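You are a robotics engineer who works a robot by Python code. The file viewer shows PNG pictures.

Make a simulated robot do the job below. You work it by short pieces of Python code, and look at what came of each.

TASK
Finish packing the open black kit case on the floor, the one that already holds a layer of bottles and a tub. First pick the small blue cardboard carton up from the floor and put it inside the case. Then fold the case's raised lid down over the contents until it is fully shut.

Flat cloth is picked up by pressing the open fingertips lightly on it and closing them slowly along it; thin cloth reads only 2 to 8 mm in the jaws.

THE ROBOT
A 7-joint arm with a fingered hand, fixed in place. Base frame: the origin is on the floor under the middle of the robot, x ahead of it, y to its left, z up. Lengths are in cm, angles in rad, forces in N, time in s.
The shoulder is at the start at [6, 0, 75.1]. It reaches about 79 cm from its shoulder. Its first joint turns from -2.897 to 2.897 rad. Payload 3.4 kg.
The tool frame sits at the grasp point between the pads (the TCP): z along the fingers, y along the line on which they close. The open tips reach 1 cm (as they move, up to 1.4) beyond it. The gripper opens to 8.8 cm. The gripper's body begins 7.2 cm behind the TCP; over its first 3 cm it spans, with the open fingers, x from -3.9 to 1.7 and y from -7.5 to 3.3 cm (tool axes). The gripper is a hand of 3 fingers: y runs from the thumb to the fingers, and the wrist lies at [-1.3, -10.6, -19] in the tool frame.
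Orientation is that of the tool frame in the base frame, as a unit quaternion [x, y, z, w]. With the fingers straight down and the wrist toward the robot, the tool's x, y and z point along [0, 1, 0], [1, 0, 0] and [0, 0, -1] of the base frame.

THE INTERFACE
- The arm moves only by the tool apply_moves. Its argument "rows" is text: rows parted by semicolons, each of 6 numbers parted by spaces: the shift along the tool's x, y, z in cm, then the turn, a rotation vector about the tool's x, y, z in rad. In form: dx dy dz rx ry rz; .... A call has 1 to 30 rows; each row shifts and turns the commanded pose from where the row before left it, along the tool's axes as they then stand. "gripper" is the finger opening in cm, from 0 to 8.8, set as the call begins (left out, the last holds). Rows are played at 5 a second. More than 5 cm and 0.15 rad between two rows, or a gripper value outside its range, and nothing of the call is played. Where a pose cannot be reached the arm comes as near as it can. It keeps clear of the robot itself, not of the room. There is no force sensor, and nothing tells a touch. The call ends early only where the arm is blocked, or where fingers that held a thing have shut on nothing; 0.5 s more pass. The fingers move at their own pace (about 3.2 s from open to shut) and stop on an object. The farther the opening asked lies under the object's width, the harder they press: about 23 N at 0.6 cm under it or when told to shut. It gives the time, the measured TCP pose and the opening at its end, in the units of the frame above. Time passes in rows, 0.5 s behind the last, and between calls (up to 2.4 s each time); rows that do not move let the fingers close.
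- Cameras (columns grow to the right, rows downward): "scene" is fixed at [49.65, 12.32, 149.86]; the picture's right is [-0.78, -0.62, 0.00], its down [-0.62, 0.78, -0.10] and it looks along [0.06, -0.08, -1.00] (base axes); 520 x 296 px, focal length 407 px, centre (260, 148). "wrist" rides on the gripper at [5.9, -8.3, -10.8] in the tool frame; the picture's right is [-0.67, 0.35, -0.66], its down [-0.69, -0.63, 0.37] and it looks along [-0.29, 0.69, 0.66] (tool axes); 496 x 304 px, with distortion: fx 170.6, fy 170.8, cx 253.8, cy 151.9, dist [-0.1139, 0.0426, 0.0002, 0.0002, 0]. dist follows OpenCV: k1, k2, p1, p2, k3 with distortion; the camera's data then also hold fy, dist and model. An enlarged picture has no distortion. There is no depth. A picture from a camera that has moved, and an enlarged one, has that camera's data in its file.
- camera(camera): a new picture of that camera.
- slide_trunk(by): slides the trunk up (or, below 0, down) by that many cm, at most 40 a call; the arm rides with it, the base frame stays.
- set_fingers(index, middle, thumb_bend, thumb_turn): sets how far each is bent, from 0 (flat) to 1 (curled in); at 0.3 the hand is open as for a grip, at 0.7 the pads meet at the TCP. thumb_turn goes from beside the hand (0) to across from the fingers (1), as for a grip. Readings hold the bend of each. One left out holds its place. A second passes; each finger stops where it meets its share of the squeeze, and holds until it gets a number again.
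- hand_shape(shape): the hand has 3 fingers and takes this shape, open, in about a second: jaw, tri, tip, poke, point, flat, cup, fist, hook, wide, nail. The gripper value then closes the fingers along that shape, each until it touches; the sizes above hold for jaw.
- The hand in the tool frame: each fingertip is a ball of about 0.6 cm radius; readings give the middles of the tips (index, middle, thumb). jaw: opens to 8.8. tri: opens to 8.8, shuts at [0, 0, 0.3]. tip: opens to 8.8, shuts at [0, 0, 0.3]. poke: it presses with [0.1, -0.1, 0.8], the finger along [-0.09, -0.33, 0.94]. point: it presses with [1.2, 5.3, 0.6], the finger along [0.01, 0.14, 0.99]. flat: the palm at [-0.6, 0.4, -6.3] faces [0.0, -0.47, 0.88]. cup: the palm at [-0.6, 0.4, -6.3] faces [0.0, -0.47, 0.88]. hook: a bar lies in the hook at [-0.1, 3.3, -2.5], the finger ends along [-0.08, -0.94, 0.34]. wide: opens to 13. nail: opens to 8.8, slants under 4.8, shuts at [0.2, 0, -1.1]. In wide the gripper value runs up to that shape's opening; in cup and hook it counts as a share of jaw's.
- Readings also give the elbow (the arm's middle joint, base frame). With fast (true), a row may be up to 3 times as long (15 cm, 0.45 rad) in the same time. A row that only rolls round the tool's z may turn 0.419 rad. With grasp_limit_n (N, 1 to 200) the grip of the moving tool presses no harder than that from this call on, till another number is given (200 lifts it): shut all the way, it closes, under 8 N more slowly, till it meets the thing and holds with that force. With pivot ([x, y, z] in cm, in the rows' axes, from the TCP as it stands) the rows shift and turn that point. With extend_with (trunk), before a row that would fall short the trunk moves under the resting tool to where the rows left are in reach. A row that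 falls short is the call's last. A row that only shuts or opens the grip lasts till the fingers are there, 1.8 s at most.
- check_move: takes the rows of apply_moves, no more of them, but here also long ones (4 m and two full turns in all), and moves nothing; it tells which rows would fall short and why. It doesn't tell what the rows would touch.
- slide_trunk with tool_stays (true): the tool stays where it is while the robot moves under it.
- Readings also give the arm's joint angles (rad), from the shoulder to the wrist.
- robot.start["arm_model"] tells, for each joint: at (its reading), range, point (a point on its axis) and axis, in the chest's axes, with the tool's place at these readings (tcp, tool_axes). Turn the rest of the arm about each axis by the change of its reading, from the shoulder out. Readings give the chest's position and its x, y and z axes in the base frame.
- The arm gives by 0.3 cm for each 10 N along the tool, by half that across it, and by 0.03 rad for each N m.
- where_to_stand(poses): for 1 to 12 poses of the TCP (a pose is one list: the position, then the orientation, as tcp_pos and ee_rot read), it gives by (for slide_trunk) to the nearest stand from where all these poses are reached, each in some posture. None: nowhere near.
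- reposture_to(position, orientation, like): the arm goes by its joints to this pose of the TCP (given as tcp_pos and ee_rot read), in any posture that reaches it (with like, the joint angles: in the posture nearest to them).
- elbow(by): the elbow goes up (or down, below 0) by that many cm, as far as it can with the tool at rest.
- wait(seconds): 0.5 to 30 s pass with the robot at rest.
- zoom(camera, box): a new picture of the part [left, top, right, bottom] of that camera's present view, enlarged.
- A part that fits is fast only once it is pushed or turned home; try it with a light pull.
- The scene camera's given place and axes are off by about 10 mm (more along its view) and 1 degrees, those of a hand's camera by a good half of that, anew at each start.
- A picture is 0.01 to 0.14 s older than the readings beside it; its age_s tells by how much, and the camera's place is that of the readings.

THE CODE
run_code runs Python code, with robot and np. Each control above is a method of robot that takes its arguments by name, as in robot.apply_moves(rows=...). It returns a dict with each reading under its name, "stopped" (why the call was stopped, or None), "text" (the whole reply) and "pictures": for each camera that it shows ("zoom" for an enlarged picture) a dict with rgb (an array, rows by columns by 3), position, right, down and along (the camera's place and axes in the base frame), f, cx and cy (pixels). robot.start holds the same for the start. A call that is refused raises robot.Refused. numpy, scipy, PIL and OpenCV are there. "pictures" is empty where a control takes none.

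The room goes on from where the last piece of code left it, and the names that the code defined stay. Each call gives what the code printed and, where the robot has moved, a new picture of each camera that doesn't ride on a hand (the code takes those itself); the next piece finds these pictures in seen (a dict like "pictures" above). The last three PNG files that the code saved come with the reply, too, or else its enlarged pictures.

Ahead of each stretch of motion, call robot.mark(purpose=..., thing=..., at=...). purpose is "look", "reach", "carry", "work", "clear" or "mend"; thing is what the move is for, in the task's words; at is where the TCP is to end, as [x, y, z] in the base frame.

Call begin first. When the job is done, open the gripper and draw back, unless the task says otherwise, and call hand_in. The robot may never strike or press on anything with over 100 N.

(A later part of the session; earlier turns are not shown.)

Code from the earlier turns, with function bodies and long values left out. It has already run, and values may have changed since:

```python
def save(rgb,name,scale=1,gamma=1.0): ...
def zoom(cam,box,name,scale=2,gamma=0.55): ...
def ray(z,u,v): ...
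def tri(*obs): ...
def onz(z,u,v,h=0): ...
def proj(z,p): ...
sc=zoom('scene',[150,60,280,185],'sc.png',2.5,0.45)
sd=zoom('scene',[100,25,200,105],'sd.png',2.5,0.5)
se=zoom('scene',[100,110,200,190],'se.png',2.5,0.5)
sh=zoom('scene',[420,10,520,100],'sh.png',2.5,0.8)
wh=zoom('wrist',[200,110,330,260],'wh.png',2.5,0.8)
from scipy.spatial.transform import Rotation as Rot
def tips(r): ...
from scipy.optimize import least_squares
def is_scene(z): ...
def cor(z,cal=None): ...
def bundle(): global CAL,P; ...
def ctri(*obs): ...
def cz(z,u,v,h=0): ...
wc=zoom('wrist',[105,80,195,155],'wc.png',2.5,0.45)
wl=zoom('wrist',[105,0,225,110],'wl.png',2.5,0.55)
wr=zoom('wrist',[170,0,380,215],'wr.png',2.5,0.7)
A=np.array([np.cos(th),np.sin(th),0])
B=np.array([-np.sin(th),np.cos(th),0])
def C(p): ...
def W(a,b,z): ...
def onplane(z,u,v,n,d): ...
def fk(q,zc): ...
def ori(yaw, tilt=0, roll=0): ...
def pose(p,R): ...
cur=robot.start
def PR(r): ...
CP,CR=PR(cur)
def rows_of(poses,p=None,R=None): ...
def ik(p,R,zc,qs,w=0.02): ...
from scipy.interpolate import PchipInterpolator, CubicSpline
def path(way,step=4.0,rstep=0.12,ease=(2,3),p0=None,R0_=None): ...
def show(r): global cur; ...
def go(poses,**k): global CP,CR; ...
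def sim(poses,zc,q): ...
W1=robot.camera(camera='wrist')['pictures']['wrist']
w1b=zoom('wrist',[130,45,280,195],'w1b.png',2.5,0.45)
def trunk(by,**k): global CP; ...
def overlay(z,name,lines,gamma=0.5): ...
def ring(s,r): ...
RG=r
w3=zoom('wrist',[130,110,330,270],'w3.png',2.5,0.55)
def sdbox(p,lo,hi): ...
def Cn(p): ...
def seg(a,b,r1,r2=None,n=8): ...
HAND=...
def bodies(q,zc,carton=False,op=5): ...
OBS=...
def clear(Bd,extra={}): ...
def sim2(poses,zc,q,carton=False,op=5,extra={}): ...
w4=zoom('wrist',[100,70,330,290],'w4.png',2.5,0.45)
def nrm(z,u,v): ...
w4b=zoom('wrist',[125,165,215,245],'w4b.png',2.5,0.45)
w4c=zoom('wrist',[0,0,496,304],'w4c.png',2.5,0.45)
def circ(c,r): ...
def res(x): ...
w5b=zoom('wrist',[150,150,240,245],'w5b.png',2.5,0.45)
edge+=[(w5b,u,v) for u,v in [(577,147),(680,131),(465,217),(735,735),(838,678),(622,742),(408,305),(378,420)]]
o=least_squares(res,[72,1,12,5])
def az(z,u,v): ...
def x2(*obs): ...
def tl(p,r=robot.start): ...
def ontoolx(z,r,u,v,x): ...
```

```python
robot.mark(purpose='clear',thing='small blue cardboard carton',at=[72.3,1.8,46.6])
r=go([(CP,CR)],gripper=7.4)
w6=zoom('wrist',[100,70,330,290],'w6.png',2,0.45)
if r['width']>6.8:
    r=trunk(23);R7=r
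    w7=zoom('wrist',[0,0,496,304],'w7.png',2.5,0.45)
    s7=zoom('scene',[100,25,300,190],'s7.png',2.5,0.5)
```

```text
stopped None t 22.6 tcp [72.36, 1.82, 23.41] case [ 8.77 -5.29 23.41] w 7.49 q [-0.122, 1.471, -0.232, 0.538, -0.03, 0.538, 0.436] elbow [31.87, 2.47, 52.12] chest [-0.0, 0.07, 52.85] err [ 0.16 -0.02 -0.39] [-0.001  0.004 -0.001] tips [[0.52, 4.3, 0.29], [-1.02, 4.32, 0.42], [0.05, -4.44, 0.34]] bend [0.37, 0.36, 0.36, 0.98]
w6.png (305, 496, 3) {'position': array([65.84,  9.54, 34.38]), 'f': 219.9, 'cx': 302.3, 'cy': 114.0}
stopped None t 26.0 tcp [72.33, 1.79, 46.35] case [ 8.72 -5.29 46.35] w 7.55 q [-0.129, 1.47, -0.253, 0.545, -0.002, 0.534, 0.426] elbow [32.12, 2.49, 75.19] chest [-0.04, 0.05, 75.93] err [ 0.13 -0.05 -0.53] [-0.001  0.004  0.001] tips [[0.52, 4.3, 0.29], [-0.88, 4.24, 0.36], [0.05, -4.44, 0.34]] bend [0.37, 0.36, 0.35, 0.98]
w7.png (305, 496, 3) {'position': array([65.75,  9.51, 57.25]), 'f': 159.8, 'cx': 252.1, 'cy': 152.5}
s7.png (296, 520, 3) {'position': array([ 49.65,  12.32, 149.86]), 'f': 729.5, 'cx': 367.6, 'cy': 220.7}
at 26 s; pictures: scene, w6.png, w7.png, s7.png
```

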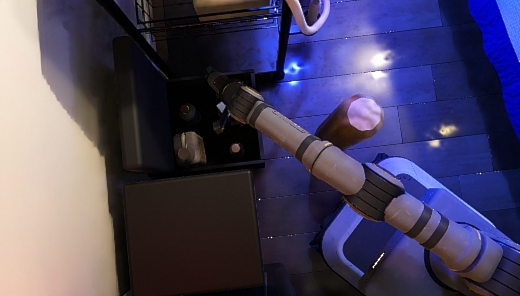

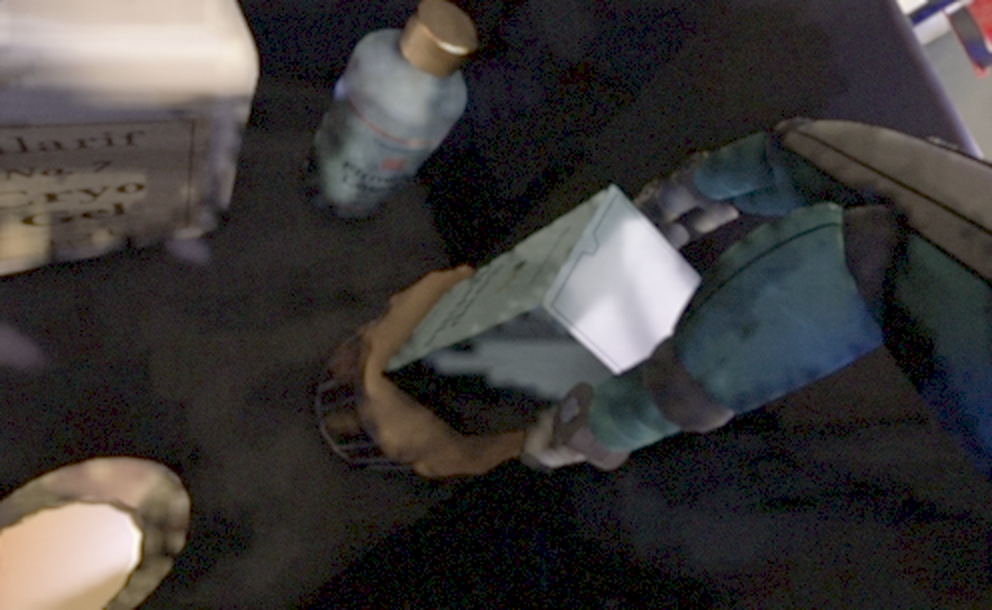

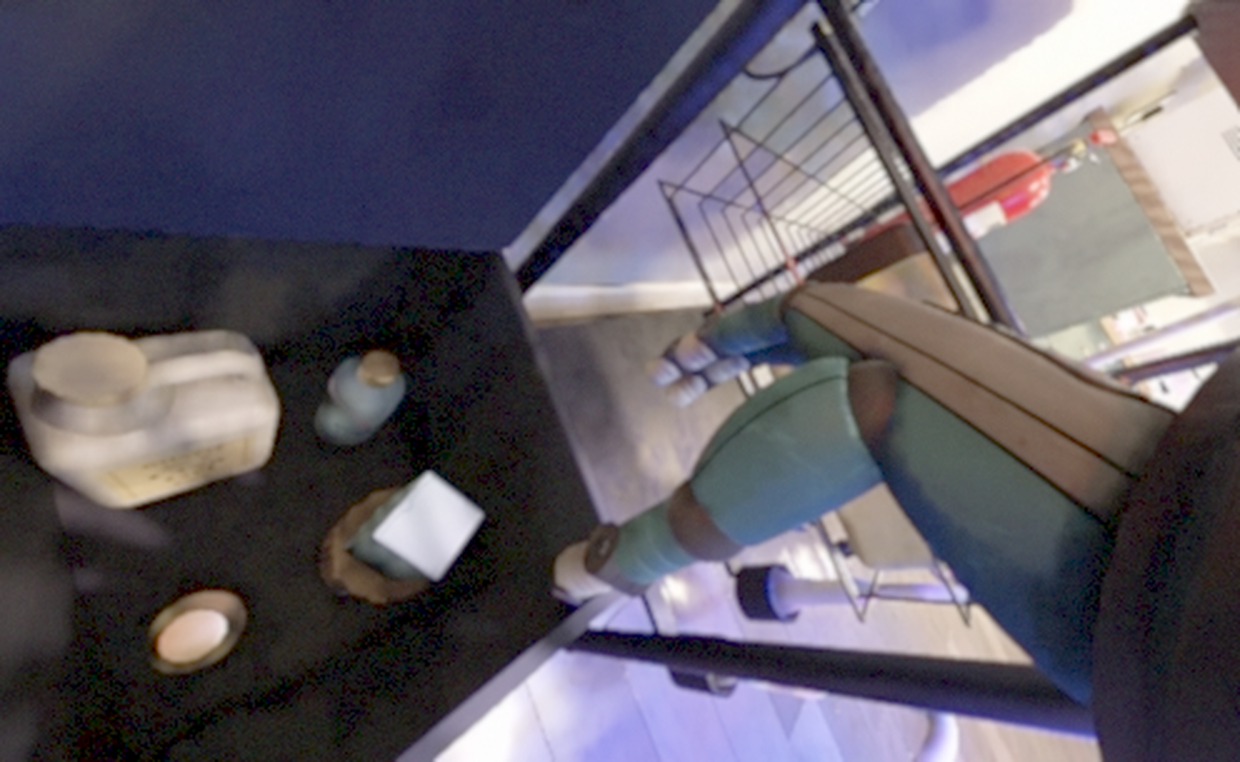

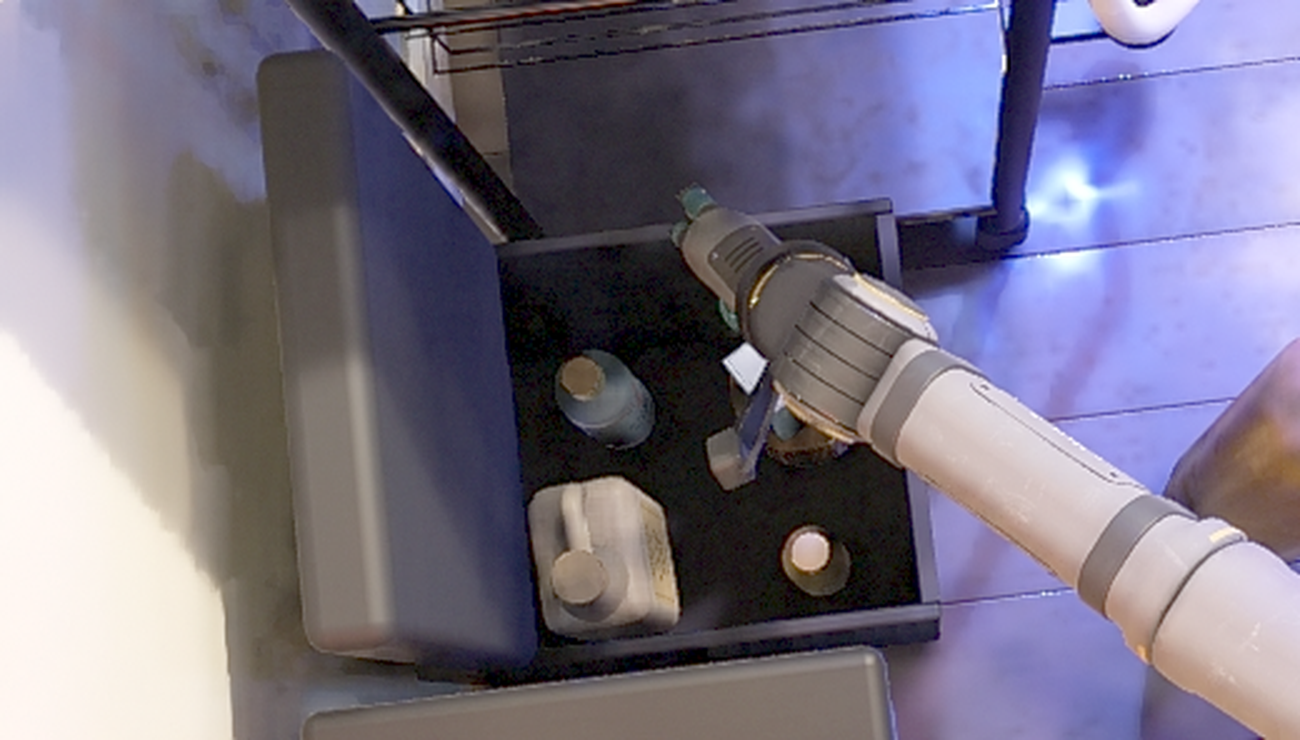

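```python
HG=np.array([29.8,37.8]); LID=([-3.5,-13.5,-4.55],[30.85,14.5,-0.2])
OBS['cab']=([2,16.5,0],[35,50,64.5])
def lid2w(al,u,b,n):
    al=np.radians(al); return W(HG[0]-u*np.cos(al)+n*np.sin(al),b,HG[1]+u*np.sin(al)+n*np.cos(al))
def w2lid(al,p):
    al=np.radians(al);c=Cn(p);da=c[...,0]-HG[0];dz=c[...,2]-HG[1]
    return np.stack([-da*np.cos(al)+dz*np.sin(al),c[...,1],da*np.sin(al)+dz*np.cos(al)],-1)
FT=np.array([-0.2,2.3,0.35]); THT=np.array([0,-6.3,-0.2])
def bodies2(q,zc):
    Bd=bodies(q,zc);p,R,_,_=fk(q,zc)
    H_={'fing':np.vstack([seg([.5,FT[1],FT[2]],[.6,3.6,-3.1],.6,.85),seg([-.95,FT[1],FT[2]],[-1.3,4.0,-3.0],.6,.85),seg([.6,3.6,-3.1],[.6,2.3,-6.5],.85),seg([-1.3,4,-3],[-1.6,2.4,-6.2],.85)]),
        'thumb':np.vstack([seg(THT,[.2,-4,-4.4],.6,1.0),seg([.2,-4,-4.4],[.3,-2.4,-8],1,1.4)])}
    for k,v in H_.items(): Bd[k]=np.c_[v[:,:3]@R.T+p,v[:,3]]
    return Bd
def sim3(poses,als,zc,q):
    q=np.array(q)
    for (p,R),al in zip(poses,als):
        q,e=ik(p,R,zc,q); pts=fk(q,zc)[2];Bd=bodies2(q,zc)
        L=sorted([((sdbox(w2lid(al,v[:,:3]),*LID)-v[:,3]).min(),k) for k,v in Bd.items()])
        print('%.0f'%al,C(p).round(1),q.round(2),round(e,2),'el',pts[3].round(0),'d%.1f'%np.linalg.norm(pts[5]-pts[1]),' '.join('%.1f %s-%s'%c for c in clear(Bd)[:2]),'| lid',' '.join('%.1f %s'%c for c in L[:3]))
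    return q
def hand_at(al,u=28.3,n=0.45,b=None,tilt=None,sw=None):
    b=np.interp(al,[0,88],[8.5,8.5]) if b is None else b
    tilt=float(PchipInterpolator([-5,20,45,65,88],[47,46,37,27,31])(al)) if tilt is None else tilt
    sw=float(PchipInterpolator([-5,20,45,65,88],[36,30,14,9,15])(al)) if sw is None else sw
    R=ori(44.5-sw,tilt)
    return lid2w(al,u,b,n)-R@FT,R
hov=hand_at(87.8,33.5,1.3,tilt=34,sw=17)
psl=path([(W(9.5,-4.5,56),ori(-8,5)),(W(14,0,68),ori(8,18)),(W(21,6,72),ori(22,30)),hov])
q=sim3(psl,[87.8]*30,75.93,cur['joint angles'])
als=[87.8,87.8,85,80,75,70,65,60,55,50,45,40,35,30,25,20,15,10,5,0]
arc=[hand_at(87.8,28.3,1.3,tilt=32,sw=16)]+[hand_at(a) for a in als[1:]]
q=sim3(arc,als,75.93,q)
print(robot.check_move(rows=rows_of(psl+arc[::2]))['text'])
```

```text
88 [ 8.7 -5.2 48.1] [-0.15  1.38 -0.25  0.67 -0.    0.49  0.41] 0.0 el [32.  3. 78.] d56.2 6.9 fing-trolley 7.3 fore-cab | lid 12.8 fing 13.2 palm 13.6 cam
88 [ 8.8 -5.1 50.5] [-0.15  1.29 -0.24  0.76 -0.01  0.46  0.38] 0.0 el [32.  3. 80.] d55.6 7.1 fing-trolley 7.6 cam-cab | lid 12.5 fing 13.0 palm 13.8 cam
88 [ 9.2 -4.7 54.2] [-0.16  1.17 -0.21  0.88 -0.02  0.42  0.32] 0.0 el [31.  3. 83.] d54.6 7.0 cam-cab 7.6 fing-trolley | lid 11.9 fing 12.5 palm 14.0 cam
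88 [ 9.8 -4.2 57.7] [-0.15  1.06 -0.17  0.97 -0.03  0.38  0.26] 0.0 el [30.  3. 86.] d53.7 7.3 cam-cab 8.3 fing-trolley | lid 11.2 fing 12.0 palm 14.4 cam
88 [10.7 -3.3 61.2] [-0.14  0.96 -0.12  1.05 -0.04  0.33  0.19] 0.0 el [29.  3. 88.] d52.9 8.3 cam-cab 9.4 fing-trolley | lid 10.2 fing 11.2 palm 14.3 thumb
88 [11.9 -2.1 64.4] [-0.12  0.88 -0.05  1.11 -0.04  0.29  0.11] 0.0 el [28.  2. 90.] d52.2 9.5 cam-cab 10.9 fing-trolley | lid 8.8 fing 10.7 palm 13.9 thumb
88 [13.4 -0.6 67.3] [-0.09  0.82  0.04  1.15 -0.05  0.24  0.03] 0.0 el [27.  2. 91.] d51.7 10.6 cam-cab 12.7 fing-trolley | lid 7.7 fing 10.8 palm 13.6 thumb
88 [15.2  1.2 69.3] [-0.04  0.78  0.14  1.19 -0.07  0.17 -0.05] 0.0 el [27.  1. 92.] d51.3 11.1 cam-cab 11.8 thumb-cab | lid 6.2 fing 10.8 palm 12.6 thumb
88 [17.4  3.1 70.8] [ 0.01  0.79  0.27  1.19 -0.09  0.11 -0.12] 0.0 el [27.  1. 92.] d51.2 10.8 thumb-cab 11.5 cam-cab | lid 4.8 fing 10.8 palm 11.0 thumb
88 [20.   5.2 71.9] [ 0.05  0.83  0.41  1.16 -0.13  0.06 -0.19] 0.0 el [27.  0. 91.] d51.6 9.5 thumb-cab 11.5 cam-cab | lid 4.0 fing 8.6 thumb 9.1 palm
88 [23.   7.3 71.8] [ 0.03  0.91  0.48  1.07 -0.16  0.04 -0.23] 0.0 el [29.  1. 90.] d52.6 7.9 thumb-cab 9.2 fing-wall | lid 3.6 fing 5.6 thumb 6.6 palm
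88 [25.4  8.4 71.3] [-0.01  1.    0.51  0.95 -0.19  0.06 -0.26] 0.0 el [30.  2. 87.] d54.0 6.7 thumb-cab 6.8 fing-wall | lid 3.0 fing 3.1 thumb 4.4 palm
88 [27.1  9.  70.7] [-0.05  1.08  0.53  0.84 -0.2   0.08 -0.29] 0.0 el [30.  3. 86.] d55.0 5.2 fing-wall 5.9 thumb-cab | lid 1.5 thumb 2.5 fing 2.8 palm
88 [27.9  9.3 70.3] [-0.07  1.12  0.53  0.78 -0.21  0.1  -0.3 ] 0.0 el [31.  4. 85.] d55.5 4.4 fing-wall 5.6 thumb-cab | lid 0.7 thumb 2.1 palm 2.4 fing
88 [28.   9.3 65.2] [-0.06  1.25  0.6   0.72 -0.24  0.09 -0.37] 0.0 el [31.  4. 82.] d55.9 4.1 cam-cab 4.2 fing-wall | lid 0.2 palm 0.3 fing 0.5 thumb
88 [27.1  9.2 65.2] [-0.02  1.22  0.64  0.78 -0.25  0.1  -0.4 ] 0.0 el [31.  2. 82.] d55.5 4.4 cam-cab 4.9 thumb-cab | lid -0.4 fing 1.1 palm 1.4 thumb
85 [25.7  9.2 65.2] [ 0.05  1.18  0.7   0.88 -0.26  0.11 -0.43] 0.0 el [31.  1. 83.] d54.6 4.7 cam-cab 5.1 thumb-cab | lid -0.2 fing 1.1 palm 1.3 thumb
80 [23.2  9.1 65. ] [ 0.17  1.13  0.78  1.04 -0.28  0.1  -0.48] 0.0 el [31. -2. 85.] d53.1 4.8 cam-cab 5.3 thumb-cab | lid -0.1 fing 1.0 palm 1.2 thumb
75 [20.8  9.1 64.5] [ 0.29  1.1   0.85  1.18 -0.3   0.08 -0.52] 0.0 el [30. -4. 86.] d51.4 4.5 cam-cab 5.4 thumb-cab | lid -0.1 fing 0.8 palm 1.1 thumb
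70 [18.4  9.  63.8] [ 0.39  1.08  0.91  1.3  -0.32  0.05 -0.56] 0.0 el [29. -7. 86.] d49.7 3.9 cam-cab 5.5 palm-cab | lid -0.1 fing 0.7 palm 1.1 thumb
65 [16.1  9.  62.9] [ 0.49  1.07  0.95  1.42 -0.34  0.01 -0.58] 0.0 el [28. -9. 87.] d47.9 3.0 cam-cab 5.4 palm-cab | lid -0.1 fing 0.8 palm 1.1 thumb
60 [13.9  9.1 61.8] [ 0.59  1.08  0.99  1.54 -0.37 -0.07 -0.6 ] 0.0 el [ 28. -11.  86.] d45.9 1.6 cam-cab 5.1 palm-cab | lid -0.1 fing 1.0 palm 1.2 thumb
55 [11.9  9.1 60.4] [ 0.68  1.12  1.02  1.66 -0.43 -0.18 -0.62] 0.0 el [ 27. -13.  86.] d43.8 1.3 cam-cab 4.1 flange-cab | lid -0.1 fing 1.1 palm 1.2 thumb
50 [10.   9.1 58.8] [ 0.77  1.18  1.03  1.75 -0.49 -0.31 -0.64] 0.0 el [ 26. -15.  84.] d42.0 3.0 cam-cab 3.8 palm-cab | lid -0.1 fing 1.2 thumb 1.2 palm
45 [ 8.2  9.2 57. ] [ 0.83  1.24  1.02  1.83 -0.56 -0.42 -0.65] 0.0 el [ 25. -17.  83.] d40.5 3.9 palm-cab 4.0 thumb-cab | lid -0.1 fing 1.1 thumb 1.3 palm
40 [ 6.6  9.3 55.2] [ 0.86  1.3   0.98  1.88 -0.6  -0.54 -0.68] 0.0 el [ 25. -18.  81.] d39.4 4.0 palm-cab 4.0 thumb-cab | lid -0.1 fing 1.1 thumb 1.4 palm
35 [ 5.1  9.4 53.1] [ 0.88  1.36  0.94  1.92 -0.62 -0.67 -0.72] 0.0 el [ 25. -18.  79.] d38.6 3.9 palm-cab 4.2 thumb-cab | lid -0.1 fing 1.1 thumb 1.5 palm
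30 [ 3.8  9.5 51. ] [ 0.88  1.43  0.89  1.94 -0.64 -0.8  -0.75] 0.0 el [ 25. -18.  77.] d38.2 4.0 palm-cab 4.2 wrist-vase | lid -0.1 fing 1.0 thumb 1.6 palm
25 [ 2.8  9.5 48.8] [ 0.88  1.51  0.84  1.93 -0.67 -0.92 -0.78] 0.0 el [ 25. -19.  75.] d38.4 3.9 wrist-vase 4.0 fore-vase | lid -0.1 fing 0.9 thumb 1.6 palm
20 [ 1.9  9.6 46.5] [ 0.87  1.59  0.8   1.9  -0.7  -0.99 -0.78] 0.0 el [ 25. -18.  73.] d39.1 2.7 fore-vase 4.3 wrist-vase | lid -0.1 fing 1.0 thumb 1.7 palm
15 [ 1.1  9.6 44.1] [ 0.86  1.65  0.76  1.85 -0.74 -1.04 -0.78] 0.0 el [ 25. -18.  71.] d40.1 1.7 fore-vase 4.6 wrist-vase | lid -0.1 fing 1.2 thumb 1.9 palm
10 [ 0.6  9.7 41.7] [ 0.84  1.72  0.73  1.78 -0.77 -1.08 -0.76] 0.0 el [ 25. -17.  69.] d41.4 0.8 fore-vase 3.8 thumb-front | lid -0.0 fing 1.4 thumb 2.0 palm
5 [ 0.2  9.7 39.3] [ 0.82  1.8   0.71  1.71 -0.81 -1.11 -0.74] 0.0 el [ 25. -17.  68.] d42.9 0.3 fore-vase 2.4 thumb-front | lid 0.0 fing 1.6 thumb 2.1 palm
0 [ 0.1  9.7 36.8] [ 0.79  1.87  0.69  1.61 -0.84 -1.12 -0.71] 0.0 el [ 25. -16.  66.] d44.7 0.1 fore-vase 2.2 thumb-front | lid 0.1 fing 2.0 thumb 2.2 palm
every row is in reach
fingertips at the last pose, as now bent (base frame): [[59.0, 7.4, 41.9], [59.3, 6.1, 41.8], [53.2, 5.9, 35.6]]
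at 26 s; pictures: scene
```

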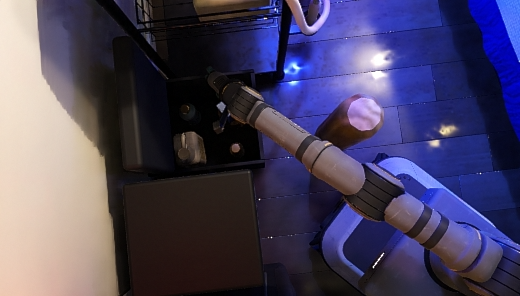

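```python
def run(poses,als,zc,q):
    q=np.array(q);best={};emax=0
    for (p,R),al in zip(poses,als):
        for it in range(4):
            pp,RR,pts,ax=fk(q,zc);J=np.vstack([np.cross(ax,pp-pts).T,30*ax.T]);e=np.r_[p-pp,30*Rot.from_matrix(R@RR.T).as_rotvec()]
            q=q+J.T@np.linalg.solve(J@J.T+1e-2*np.eye(6),e)
        pts=fk(q,zc)[2];emax=max(emax,np.linalg.norm(pts[5]-pts[1]))
        for d,k,n in clear(bodies2(q,zc)):
            if n not in best or d<best[n][0]: best[n]=(round(float(d),1),k,al)
    return q,pts[3].round(0),round(emax,1),best['cab'],best['vase']
als=list(np.r_[87.8,np.arange(85,-1,-5)])
def mk(b,T,S): return [hand_at(a,28.6,0.45,b,float(PchipInterpolator([0,20,40,55,70,88],T)(a)),float(PchipInterpolator([0,20,40,55,70,88],S)(a))) for a in als]
for nm,o3 in [('base',[(-8,5),(8,18),(22,30)]),('yawfirst',[(0,0),(22,5),(28,22)]),('tiltfirst',[(-14,12),(-5,32),(18,38)])]:
    hov=hand_at(87.8,33.3,1.3,8,33,17)
    pl=path([(W(9.5,-4.5,56),ori(*o3[0])),(W(14,0,68),ori(*o3[1])),(W(21,6,72),ori(*o3[2])),hov])
    o=run(pl,[87.8]*30,75.93,cur['joint angles']);print(nm,o[0].round(2),o[1:])
    for b,T,S in [(8,[35,35,33,27,25,31],[38,36,24,12,11,16]),(8,[30,30,26,20,22,31],[40,38,28,18,16,16]),(8,[46,45,40,30,26,31],[42,38,22,8,10,16])]:
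        o2=run(mk(b,T,S),als,75.93,o[0]);print('   ',b,T,S,o2[0].round(2),o2[1:])
```

```text
base [-0.08  1.15  0.53  0.72 -0.16  0.14 -0.35] (array([31.,  4., 84.]), np.float64(56.2), (6.0, 'thumb', 87.8), (20.1, 'fore', 87.8))
    8 [35, 35, 33, 27, 25, 31] [38, 36, 24, 12, 11, 16] [ 0.59  1.58  0.58  1.75 -0.41 -1.1  -0.64] (array([ 29., -13.,  73.]), np.float64(55.6), (1.8, 'cam', np.float64(55.0)), (2.2, 'fore', np.float64(0.0)))
    8 [30, 30, 26, 20, 22, 31] [40, 38, 28, 18, 16, 16] [ 0.3   1.38  0.37  1.78 -0.14 -1.1  -0.39] (array([31., -7., 78.]), np.float64(55.6), (1.7, 'cam', np.float64(50.0)), (5.5, 'fore', np.float64(0.0)))
    8 [46, 45, 40, 30, 26, 31] [42, 38, 22, 8, 10, 16] [ 0.74  1.88  0.7   1.62 -0.69 -1.22 -0.77] (array([ 25., -15.,  66.]), np.float64(55.6), (2.0, 'cam', np.float64(60.0)), (0.7, 'fore', np.float64(0.0)))
yawfirst [-0.12  1.13  0.42  0.72  0.15  0.14 -0.56] (array([31.,  4., 84.]), np.float64(56.5), (6.0, 'thumb', 87.8), (20.1, 'fore', 87.8))
    8 [35, 35, 33, 27, 25, 31] [38, 36, 24, 12, 11, 16] [ 0.78  1.72  0.73  1.75 -0.51 -1.01 -0.84] (array([ 26., -16.,  69.]), np.float64(55.6), (1.8, 'cam', np.float64(55.0)), (1.1, 'fore', np.float64(0.0)))
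    8 [30, 30, 26, 20, 22, 31] [40, 38, 28, 18, 16, 16] [ 0.5   1.48  0.54  1.78 -0.23 -1.06 -0.6 ] (array([ 30., -11.,  75.]), np.float64(55.6), (1.7, 'cam', np.float64(50.0)), (4.1, 'fore', np.float64(0.0)))
    8 [46, 45, 40, 30, 26, 31] [42, 38, 22, 8, 10, 16] [ 0.95  2.06  0.84  1.62 -0.87 -1.06 -0.95] (array([ 21., -16.,  62.]), np.float64(55.6), (2.0, 'cam', np.float64(60.0)), (1.9, 'fore', np.float64(5.0)))
tiltfirst [-0.45  1.13 -0.45  0.72 -1.57 -0.34  1.89] (array([29.,  9., 84.]), np.float64(55.9), (5.2, 'cam', 87.8), (20.2, 'fore', 87.8))
    8 [35, 35, 33, 27, 25, 31] [38, 36, 24, 12, 11, 16] [-0.35  1.41 -0.24  1.75  0.12 -1.22  0.24] (array([31.,  8., 77.]), np.float64(55.6), (1.8, 'cam', np.float64(55.0)), (5.3, 'wrist', np.float64(5.0)))
    8 [30, 30, 26, 20, 22, 31] [40, 38, 28, 18, 16, 16] [-0.54  1.39 -0.39  1.78  0.2  -1.07  0.41] (array([29., 12., 77.]), np.float64(55.6), (1.7, 'cam', np.float64(50.0)), (6.1, 'wrist', np.float64(0.0)))
    8 [46, 45, 40, 30, 26, 31] [42, 38, 22, 8, 10, 16] [-0.25  1.54 -0.1   1.62  0.19 -1.45  0.1 ] (array([31.,  6., 73.]), np.float64(55.6), (2.0, 'cam', np.float64(60.0)), (6.4, 'wrist', np.float64(25.0)))
at 26 s; pictures: none, as the robot has not moved
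```

```python
BB=7.2
hov=hand_at(87.8,33.3,1.2,BB,34,18)
for o3 in [[(-14,12),(-5,32),(18,38)],[(-12,14),(-3,36),(16,42)]]:
    pl=path([(W(9.5,-4.5,56),ori(*o3[0])),(W(14,-1,68),ori(*o3[1])),(W(21,5,72),ori(*o3[2])),hov])
    q=sim3(pl,[87.8]*30,75.93,cur['joint angles'])
    for T,S in [([35,35,32,24,23,32],[38,36,22,10,11,17]),([35,36,36,28,25,32],[38,35,18,7,10,17])]:
        o2=run(mk(BB,T,S),als,75.93,q);print('   ',T,S,o2[0].round(2),o2[1:])
    print(robot.check_move(rows=rows_of(pl))['text'])
```

```text
88 [ 8.7 -5.1 48.2] [-0.16  1.36 -0.27  0.71 -0.01  0.45  0.44] 0.0 el [32.  3. 78.] d55.9 7.0 fing-trolley 7.0 fore-cab | lid 12.8 fing 13.3 palm 13.6 cam
88 [ 8.8 -5.  50.8] [-0.21  1.25 -0.32  0.87 -0.02  0.36  0.47] 0.0 el [31.  4. 81.] d54.7 7.0 cam-cab 7.3 fing-trolley | lid 12.7 fing 13.2 palm 13.7 cam
88 [ 9.3 -4.7 54.6] [-0.3   1.13 -0.4   1.04 -0.02  0.26  0.53] 0.0 el [30.  6. 84.] d53.0 5.8 cam-cab 7.1 wrist-cab | lid 12.2 fing 12.9 palm 13.7 cam
88 [10.  -4.1 58.4] [-0.41  1.04 -0.51  1.17 -0.02  0.16  0.58] 0.0 el [29.  8. 87.] d51.5 5.2 cam-cab 7.4 wrist-cab | lid 11.6 fing 12.6 palm 13.6 cam
88 [11.  -3.3 62. ] [-0.51  0.98 -0.61  1.26 -0.01  0.06  0.61] 0.0 el [27. 10. 88.] d50.2 5.5 cam-cab 8.0 wrist-cab | lid 10.6 fing 11.9 palm 13.5 cam
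88 [12.4 -2.3 65.5] [-0.6   0.94 -0.7   1.33  0.   -0.04  0.61] 0.0 el [26. 11. 89.] d49.3 6.4 cam-cab 8.8 wrist-cab | lid 9.3 fing 11.6 palm 13.5 cam
88 [14.3 -0.8 68.3] [-0.66  0.91 -0.73  1.36 -0.01 -0.13  0.59] 0.0 el [25. 12. 90.] d48.8 7.4 cam-cab 9.7 wrist-cab | lid 7.4 fing 11.5 palm 12.5 thumb
88 [16.1  0.8 70. ] [-0.6   0.85 -0.62  1.36 -0.12 -0.2   0.58] 0.0 el [25. 10. 91.] d48.8 8.2 cam-cab 10.4 wrist-cab | lid 6.0 fing 11.1 palm 11.2 thumb
88 [17.8  2.3 71.1] [-0.51  0.81 -0.48  1.35 -0.29 -0.26  0.61] 0.0 el [25.  9. 92.] d49.0 8.8 cam-cab 11.0 thumb-cab | lid 5.2 fing 9.9 thumb 10.2 palm
88 [19.7  3.9 71.9] [-0.41  0.8  -0.32  1.3  -0.49 -0.29  0.68] 0.0 el [26.  7. 92.] d49.8 9.3 cam-cab 10.1 thumb-cab | lid 4.5 fing 8.2 thumb 8.9 palm
88 [22.6  6.  71.8] [-0.31  0.85 -0.14  1.17 -0.75 -0.25  0.8 ] 0.0 el [27.  6. 91.] d51.5 8.6 thumb-cab 9.3 cam-cab | lid 3.9 fing 5.5 thumb 6.6 palm
88 [25.2  7.1 71.1] [-0.21  0.96  0.07  0.98 -1.19 -0.15  1.08] 0.0 el [29.  5. 88.] d53.6 7.1 fing-wall 7.6 thumb-cab | lid 3.0 fing 3.2 thumb 4.2 palm
88 [26.9  7.7 70.5] [-0.33  1.05 -0.16  0.82 -1.57 -0.23  1.64] 0.0 el [29.  7. 86.] d55.1 5.3 fing-wall 6.9 thumb-cab | lid 1.6 thumb 2.3 fing 2.7 palm
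88 [27.8  8.  70.1] [-0.37  1.12 -0.26  0.72 -1.68 -0.27  1.85] 0.0 el [30.  8. 84.] d55.9 4.5 fing-wall 6.6 thumb-cab | lid 0.8 thumb 2.0 palm 2.1 fing
    [35, 35, 32, 24, 23, 32] [38, 36, 22, 10, 11, 17] [-0.15  1.38 -0.08  1.73 -0.   -1.22  0.08] (array([32.,  4., 78.]), np.float64(55.7), (2.4, 'cam', np.float64(55.0)), (4.6, 'wrist', np.float64(5.0)))
    [35, 36, 36, 28, 25, 32] [38, 35, 18, 7, 10, 17] [-0.06  1.38 -0.    1.73 -0.05 -1.22  0.  ] (array([32.,  2., 78.]), np.float64(55.7), (2.4, 'cam', np.float64(55.0)), (4.6, 'wrist', np.float64(10.0)))
every row is in reach
fingertips at the last pose, as now bent (base frame): [[79.9, 26.6, 71.9], [80.6, 25.4, 71.8], [73.6, 22.9, 67.1]]
88 [ 8.7 -5.1 48.1] [-0.17  1.36 -0.27  0.72 -0.01  0.44  0.44] 0.0 el [32.  3. 78.] d55.9 7.0 fore-cab 7.0 fing-trolley | lid 12.8 fing 13.3 palm 13.7 cam
88 [ 8.8 -5.  50.6] [-0.22  1.24 -0.32  0.89 -0.02  0.33  0.47] 0.0 el [31.  4. 81.] d54.5 6.8 cam-cab 7.2 wrist-cab | lid 12.7 fing 13.3 palm 13.9 cam
88 [ 9.3 -4.7 54.4] [-0.3   1.12 -0.4   1.07 -0.02  0.2   0.51] 0.0 el [30.  6. 84.] d52.6 5.6 cam-cab 6.7 wrist-cab | lid 12.2 fing 13.1 palm 14.2 cam
88 [ 9.9 -4.2 58. ] [-0.4   1.03 -0.49  1.21 -0.01  0.07  0.54] 0.0 el [29.  8. 87.] d50.9 4.8 cam-cab 6.8 wrist-cab | lid 11.7 fing 12.8 palm 14.4 cam
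88 [10.8 -3.5 61.4] [-0.5   0.97 -0.59  1.31  0.01 -0.04  0.55] 0.0 el [27.  9. 88.] d49.6 4.7 cam-cab 7.2 wrist-cab | lid 10.9 fing 12.3 palm 14.3 cam
88 [12.  -2.6 64.6] [-0.59  0.94 -0.68  1.38  0.05 -0.15  0.55] 0.0 el [26. 11. 89.] d48.6 5.2 cam-cab 7.7 wrist-cab | lid 9.8 fing 12.0 palm 14.2 cam
88 [13.7 -1.3 67.6] [-0.65  0.92 -0.73  1.41  0.07 -0.24  0.53] 0.0 el [25. 12. 90.] d48.0 6.1 cam-cab 8.3 wrist-cab | lid 8.0 fing 11.8 palm 13.1 thumb
88 [15.8  0.5 69.7] [-0.65  0.88 -0.68  1.41 -0.   -0.31  0.52] 0.0 el [25. 11. 91.] d48.0 7.0 cam-cab 9.0 wrist-cab | lid 6.3 fing 11.4 palm 11.4 thumb
88 [17.8  2.4 71.1] [-0.6   0.84 -0.59  1.39 -0.14 -0.36  0.56] 0.0 el [25. 10. 91.] d48.4 7.8 cam-cab 9.5 wrist-cab | lid 5.2 fing 9.6 thumb 10.0 palm
88 [20.1  4.3 71.9] [-0.53  0.84 -0.49  1.33 -0.31 -0.39  0.63] 0.0 el [25.  9. 91.] d49.2 8.3 cam-cab 9.7 thumb-cab | lid 4.6 fing 7.5 thumb 8.4 palm
88 [23.1  6.3 71.8] [-0.44  0.88 -0.34  1.19 -0.55 -0.34  0.75] 0.0 el [27.  8. 90.] d51.2 8.2 thumb-cab 8.4 cam-cab | lid 3.9 fing 4.8 thumb 5.9 palm
88 [25.5  7.2 71.1] [-0.32  0.96 -0.13  1.   -0.96 -0.22  1.01] 0.0 el [28.  7. 88.] d53.5 6.8 fing-wall 7.4 thumb-cab | lid 2.8 thumb 3.0 fing 3.9 palm
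88 [27.   7.8 70.5] [-0.38  1.06 -0.27  0.83 -1.42 -0.26  1.59] 0.0 el [29.  8. 86.] d55.1 5.2 fing-wall 6.8 thumb-cab | lid 1.4 thumb 2.3 fing 2.6 palm
88 [27.8  8.  70.1] [-0.41  1.13 -0.38  0.72 -1.58 -0.3   1.84] 0.0 el [29.  9. 84.] d55.9 4.5 fing-wall 6.6 thumb-cab | lid 0.8 thumb 2.0 palm 2.1 fing
    [35, 35, 32, 24, 23, 32] [38, 36, 22, 10, 11, 17] [-0.26  1.39 -0.18  1.73  0.06 -1.22  0.18] (array([32.,  6., 77.]), np.float64(55.7), (2.4, 'cam', np.float64(55.0)), (4.6, 'wrist', np.float64(0.0)))
    [35, 36, 36, 28, 25, 32] [38, 35, 18, 7, 10, 17] [-0.19  1.38 -0.11  1.73  0.02 -1.22  0.11] (array([32.,  4., 77.]), np.float64(55.7), (2.4, 'cam', np.float64(55.0)), (4.6, 'wrist', np.float64(10.0)))
every row is in reach
fingertips at the last pose, as now bent (base frame): [[79.9, 26.6, 71.9], [80.5, 25.4, 71.8], [73.6, 23.0, 67.1]]
at 26 s; pictures: scene
```

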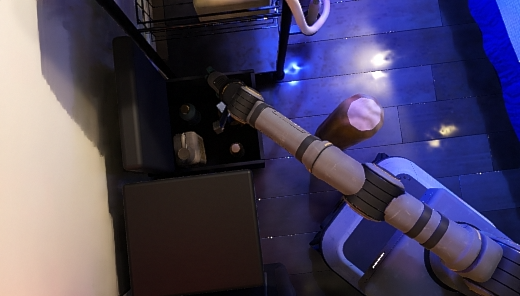

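```python
pg,_=hand_at(87.8,28.5,0.6,BB,32,17)
robot.mark(purpose='reach',thing="case's raised lid",at=[round(float(x),1) for x in pg])
r=robot.set_fingers(index=0.57,middle=0.54,thumb_bend=0.15);show(r)
ft=np.array(r['fingertips']);FT=(ft[0]+ft[1])/2;THT=ft[2]
hov=hand_at(87.8,34,0.9,BB,34,18)
pl=path([(W(9.5,-4.5,56),ori(-12,14)),(W(14,-1,68),ori(-3,36)),(W(21,5,72.3),ori(16,42)),hov],step=3.8,ease=(2,4))
q=sim3(pl[-4:],[87.8]*30,75.93,run(pl[:-4],[87.8]*30,75.93,cur['joint angles'])[0])
ok=all((sdbox(w2lid(87.8,v[:,:3]),*LID)-v[:,3]).min()>0.8 for v in bodies2(q,75.93).values())
if ok:
    r=go(pl);R8=r
    w8=zoom('wrist',[0,0,496,304],'w8.png',2.5,0.55)
    s8=zoom('scene',[90,90,230,200],'s8.png',2.5,0.55)
```

```text
stopped None t 27.2 tcp [72.34, 1.78, 46.4] case [ 8.72 -5.31 46.4 ] w 6.73 q [-0.129, 1.468, -0.253, 0.545, 0.0, 0.534, 0.424] elbow [32.12, 2.49, 75.19] chest [-0.04, 0.05, 75.93] err [ 0.14 -0.06 -0.48] [-0.001  0.004 -0.001] tips [[0.53, 2.14, 0.34], [-0.91, 2.33, 0.41], [-0.19, -6.01, -0.27]] bend [0.56, 0.53, 0.13, 0.98]
88 [24.1  6.7 72. ] [-0.4   0.9  -0.28  1.12 -0.71 -0.3   0.86] 0.0 el [27.  8. 89.] d52.1 8.3 fing-wall 8.4 thumb-cab | lid 3.9 thumb 4.0 fing 5.4 palm
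88 [25.8  7.4 71.5] [-0.33  0.97 -0.16  0.96 -1.16 -0.22  1.22] 0.0 el [28.  7. 88.] d53.9 6.5 fing-wall 7.8 thumb-cab | lid 2.4 thumb 3.3 fing 4.0 palm
88 [26.9  7.8 71.1] [-0.39  1.05 -0.29  0.82 -1.48 -0.27  1.66] 0.0 el [29.  8. 86.] d55.1 5.4 fing-wall 7.4 thumb-cab | lid 1.4 thumb 2.9 fing 3.2 palm
88 [27.5  8.  70.9] [-0.41  1.1  -0.37  0.74 -1.59 -0.31  1.84] 0.0 el [29.  9. 85.] d55.7 4.8 fing-wall 7.2 thumb-cab | lid 0.9 thumb 2.7 fing 2.8 palm
stopped None t 31.7 tcp [76.52, 24.08, 70.52] case [27.33  7.67 70.52] w 6.64 q [-0.309, 1.087, -0.12, 0.747, -1.794, -0.237, 1.834] elbow [29.66, 7.19, 84.9] chest [-0.01, 0.05, 75.86] err [ 0.13 -0.36 -0.35] [-0.002  0.     0.003] tips [[0.53, 2.14, 0.34], [-0.91, 2.33, 0.41], [-0.21, -5.91, -0.33]] bend [0.56, 0.54, 0.05, 0.99]
w8.png (305, 496, 3) {'position': array([62.42, 23.83, 74.84]), 'f': 159.8, 'cx': 252.1, 'cy': 152.5}
s8.png (296, 520, 3) {'position': array([ 49.65,  12.32, 149.86]), 'f': 1094.2, 'cx': 529.1, 'cy': 156.1}
at 32 s; pictures: scene, w8.png, s8.png
```

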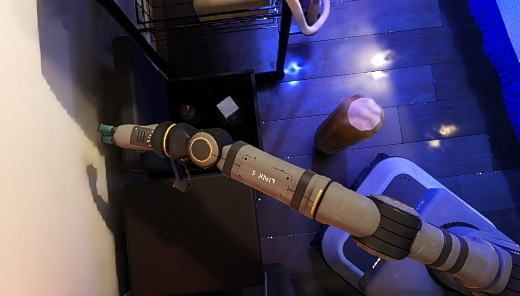

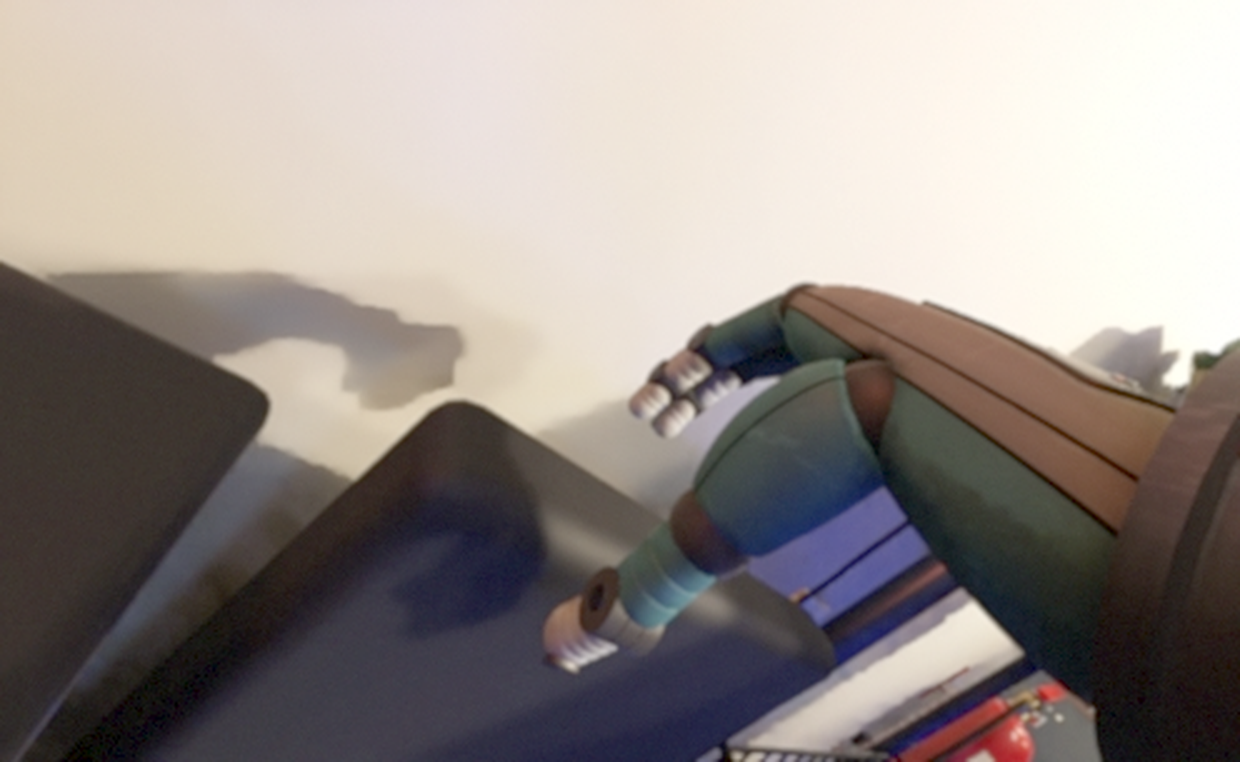

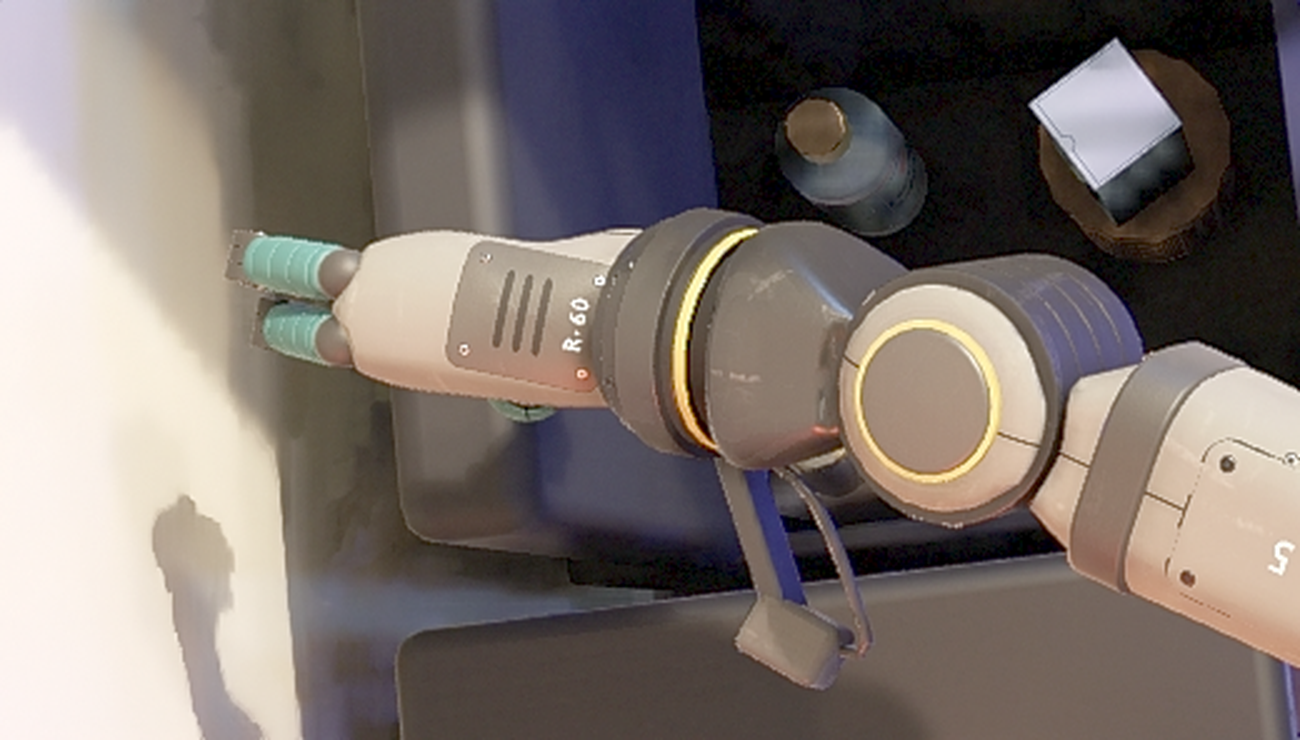

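```python
def lidlines(al,col='lime'):
    lo,hi=LID;L=[]
    for u in (lo[0],hi[0]):
        for n in (lo[2],hi[2]): L.append((col,[lid2w(al,u,b,n) for b in np.linspace(lo[1],hi[1],12)]))
    for b in (lo[1],hi[1]):
        for n in (lo[2],hi[2]): L.append((col,[lid2w(al,u,b,n) for u in np.linspace(lo[0],hi[0],12)]))
        L.append((col,[lid2w(al,hi[0],b,n) for n in (lo[2],hi[2])]))
    return L
def front(z,L): 
    zz=cor(z);o=[]
    for c,pts in L:
        pts=[p for p in pts if (p-zz['position'])@zz['along']>1]
        if pts:o.append((c,pts))
    return o
cabl=[('red',[W(a,16.5,64.5) for a in np.linspace(2,30,15)])]
overlay(w8,'o.png',front(w8,lidlines(87.8)+cabl+[('red',[t]) for t in tips(R8)]))
overlay(s8,'o2.png',lidlines(87.8)+cabl+[('red',[t]) for t in tips(R8)]+[('cyan',circ(PR(R8)[0]+PR(R8)[1]@v[:3],v[3])) for v in HAND['cam'][:2]])
print('top back sil',x2((sd,303,190),(se,396,490),(wl,940,308),(w8,600,478),(w8,500,420),(w8,780,594)))
print([w2lid(87.8,t).round(2) for t in tips(R8)])
print('cab back',x2((s8,397,700),(w8,100,315)))
```

```text
top back sil [28.03 68.63]
[array([33.62,  7.57,  0.86]), array([33.68,  6.14,  0.61]), array([29.95,  9.03, -6.23])]
cab back [30.01 63.86]
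at 32 s; pictures: o.png, o2.png
```

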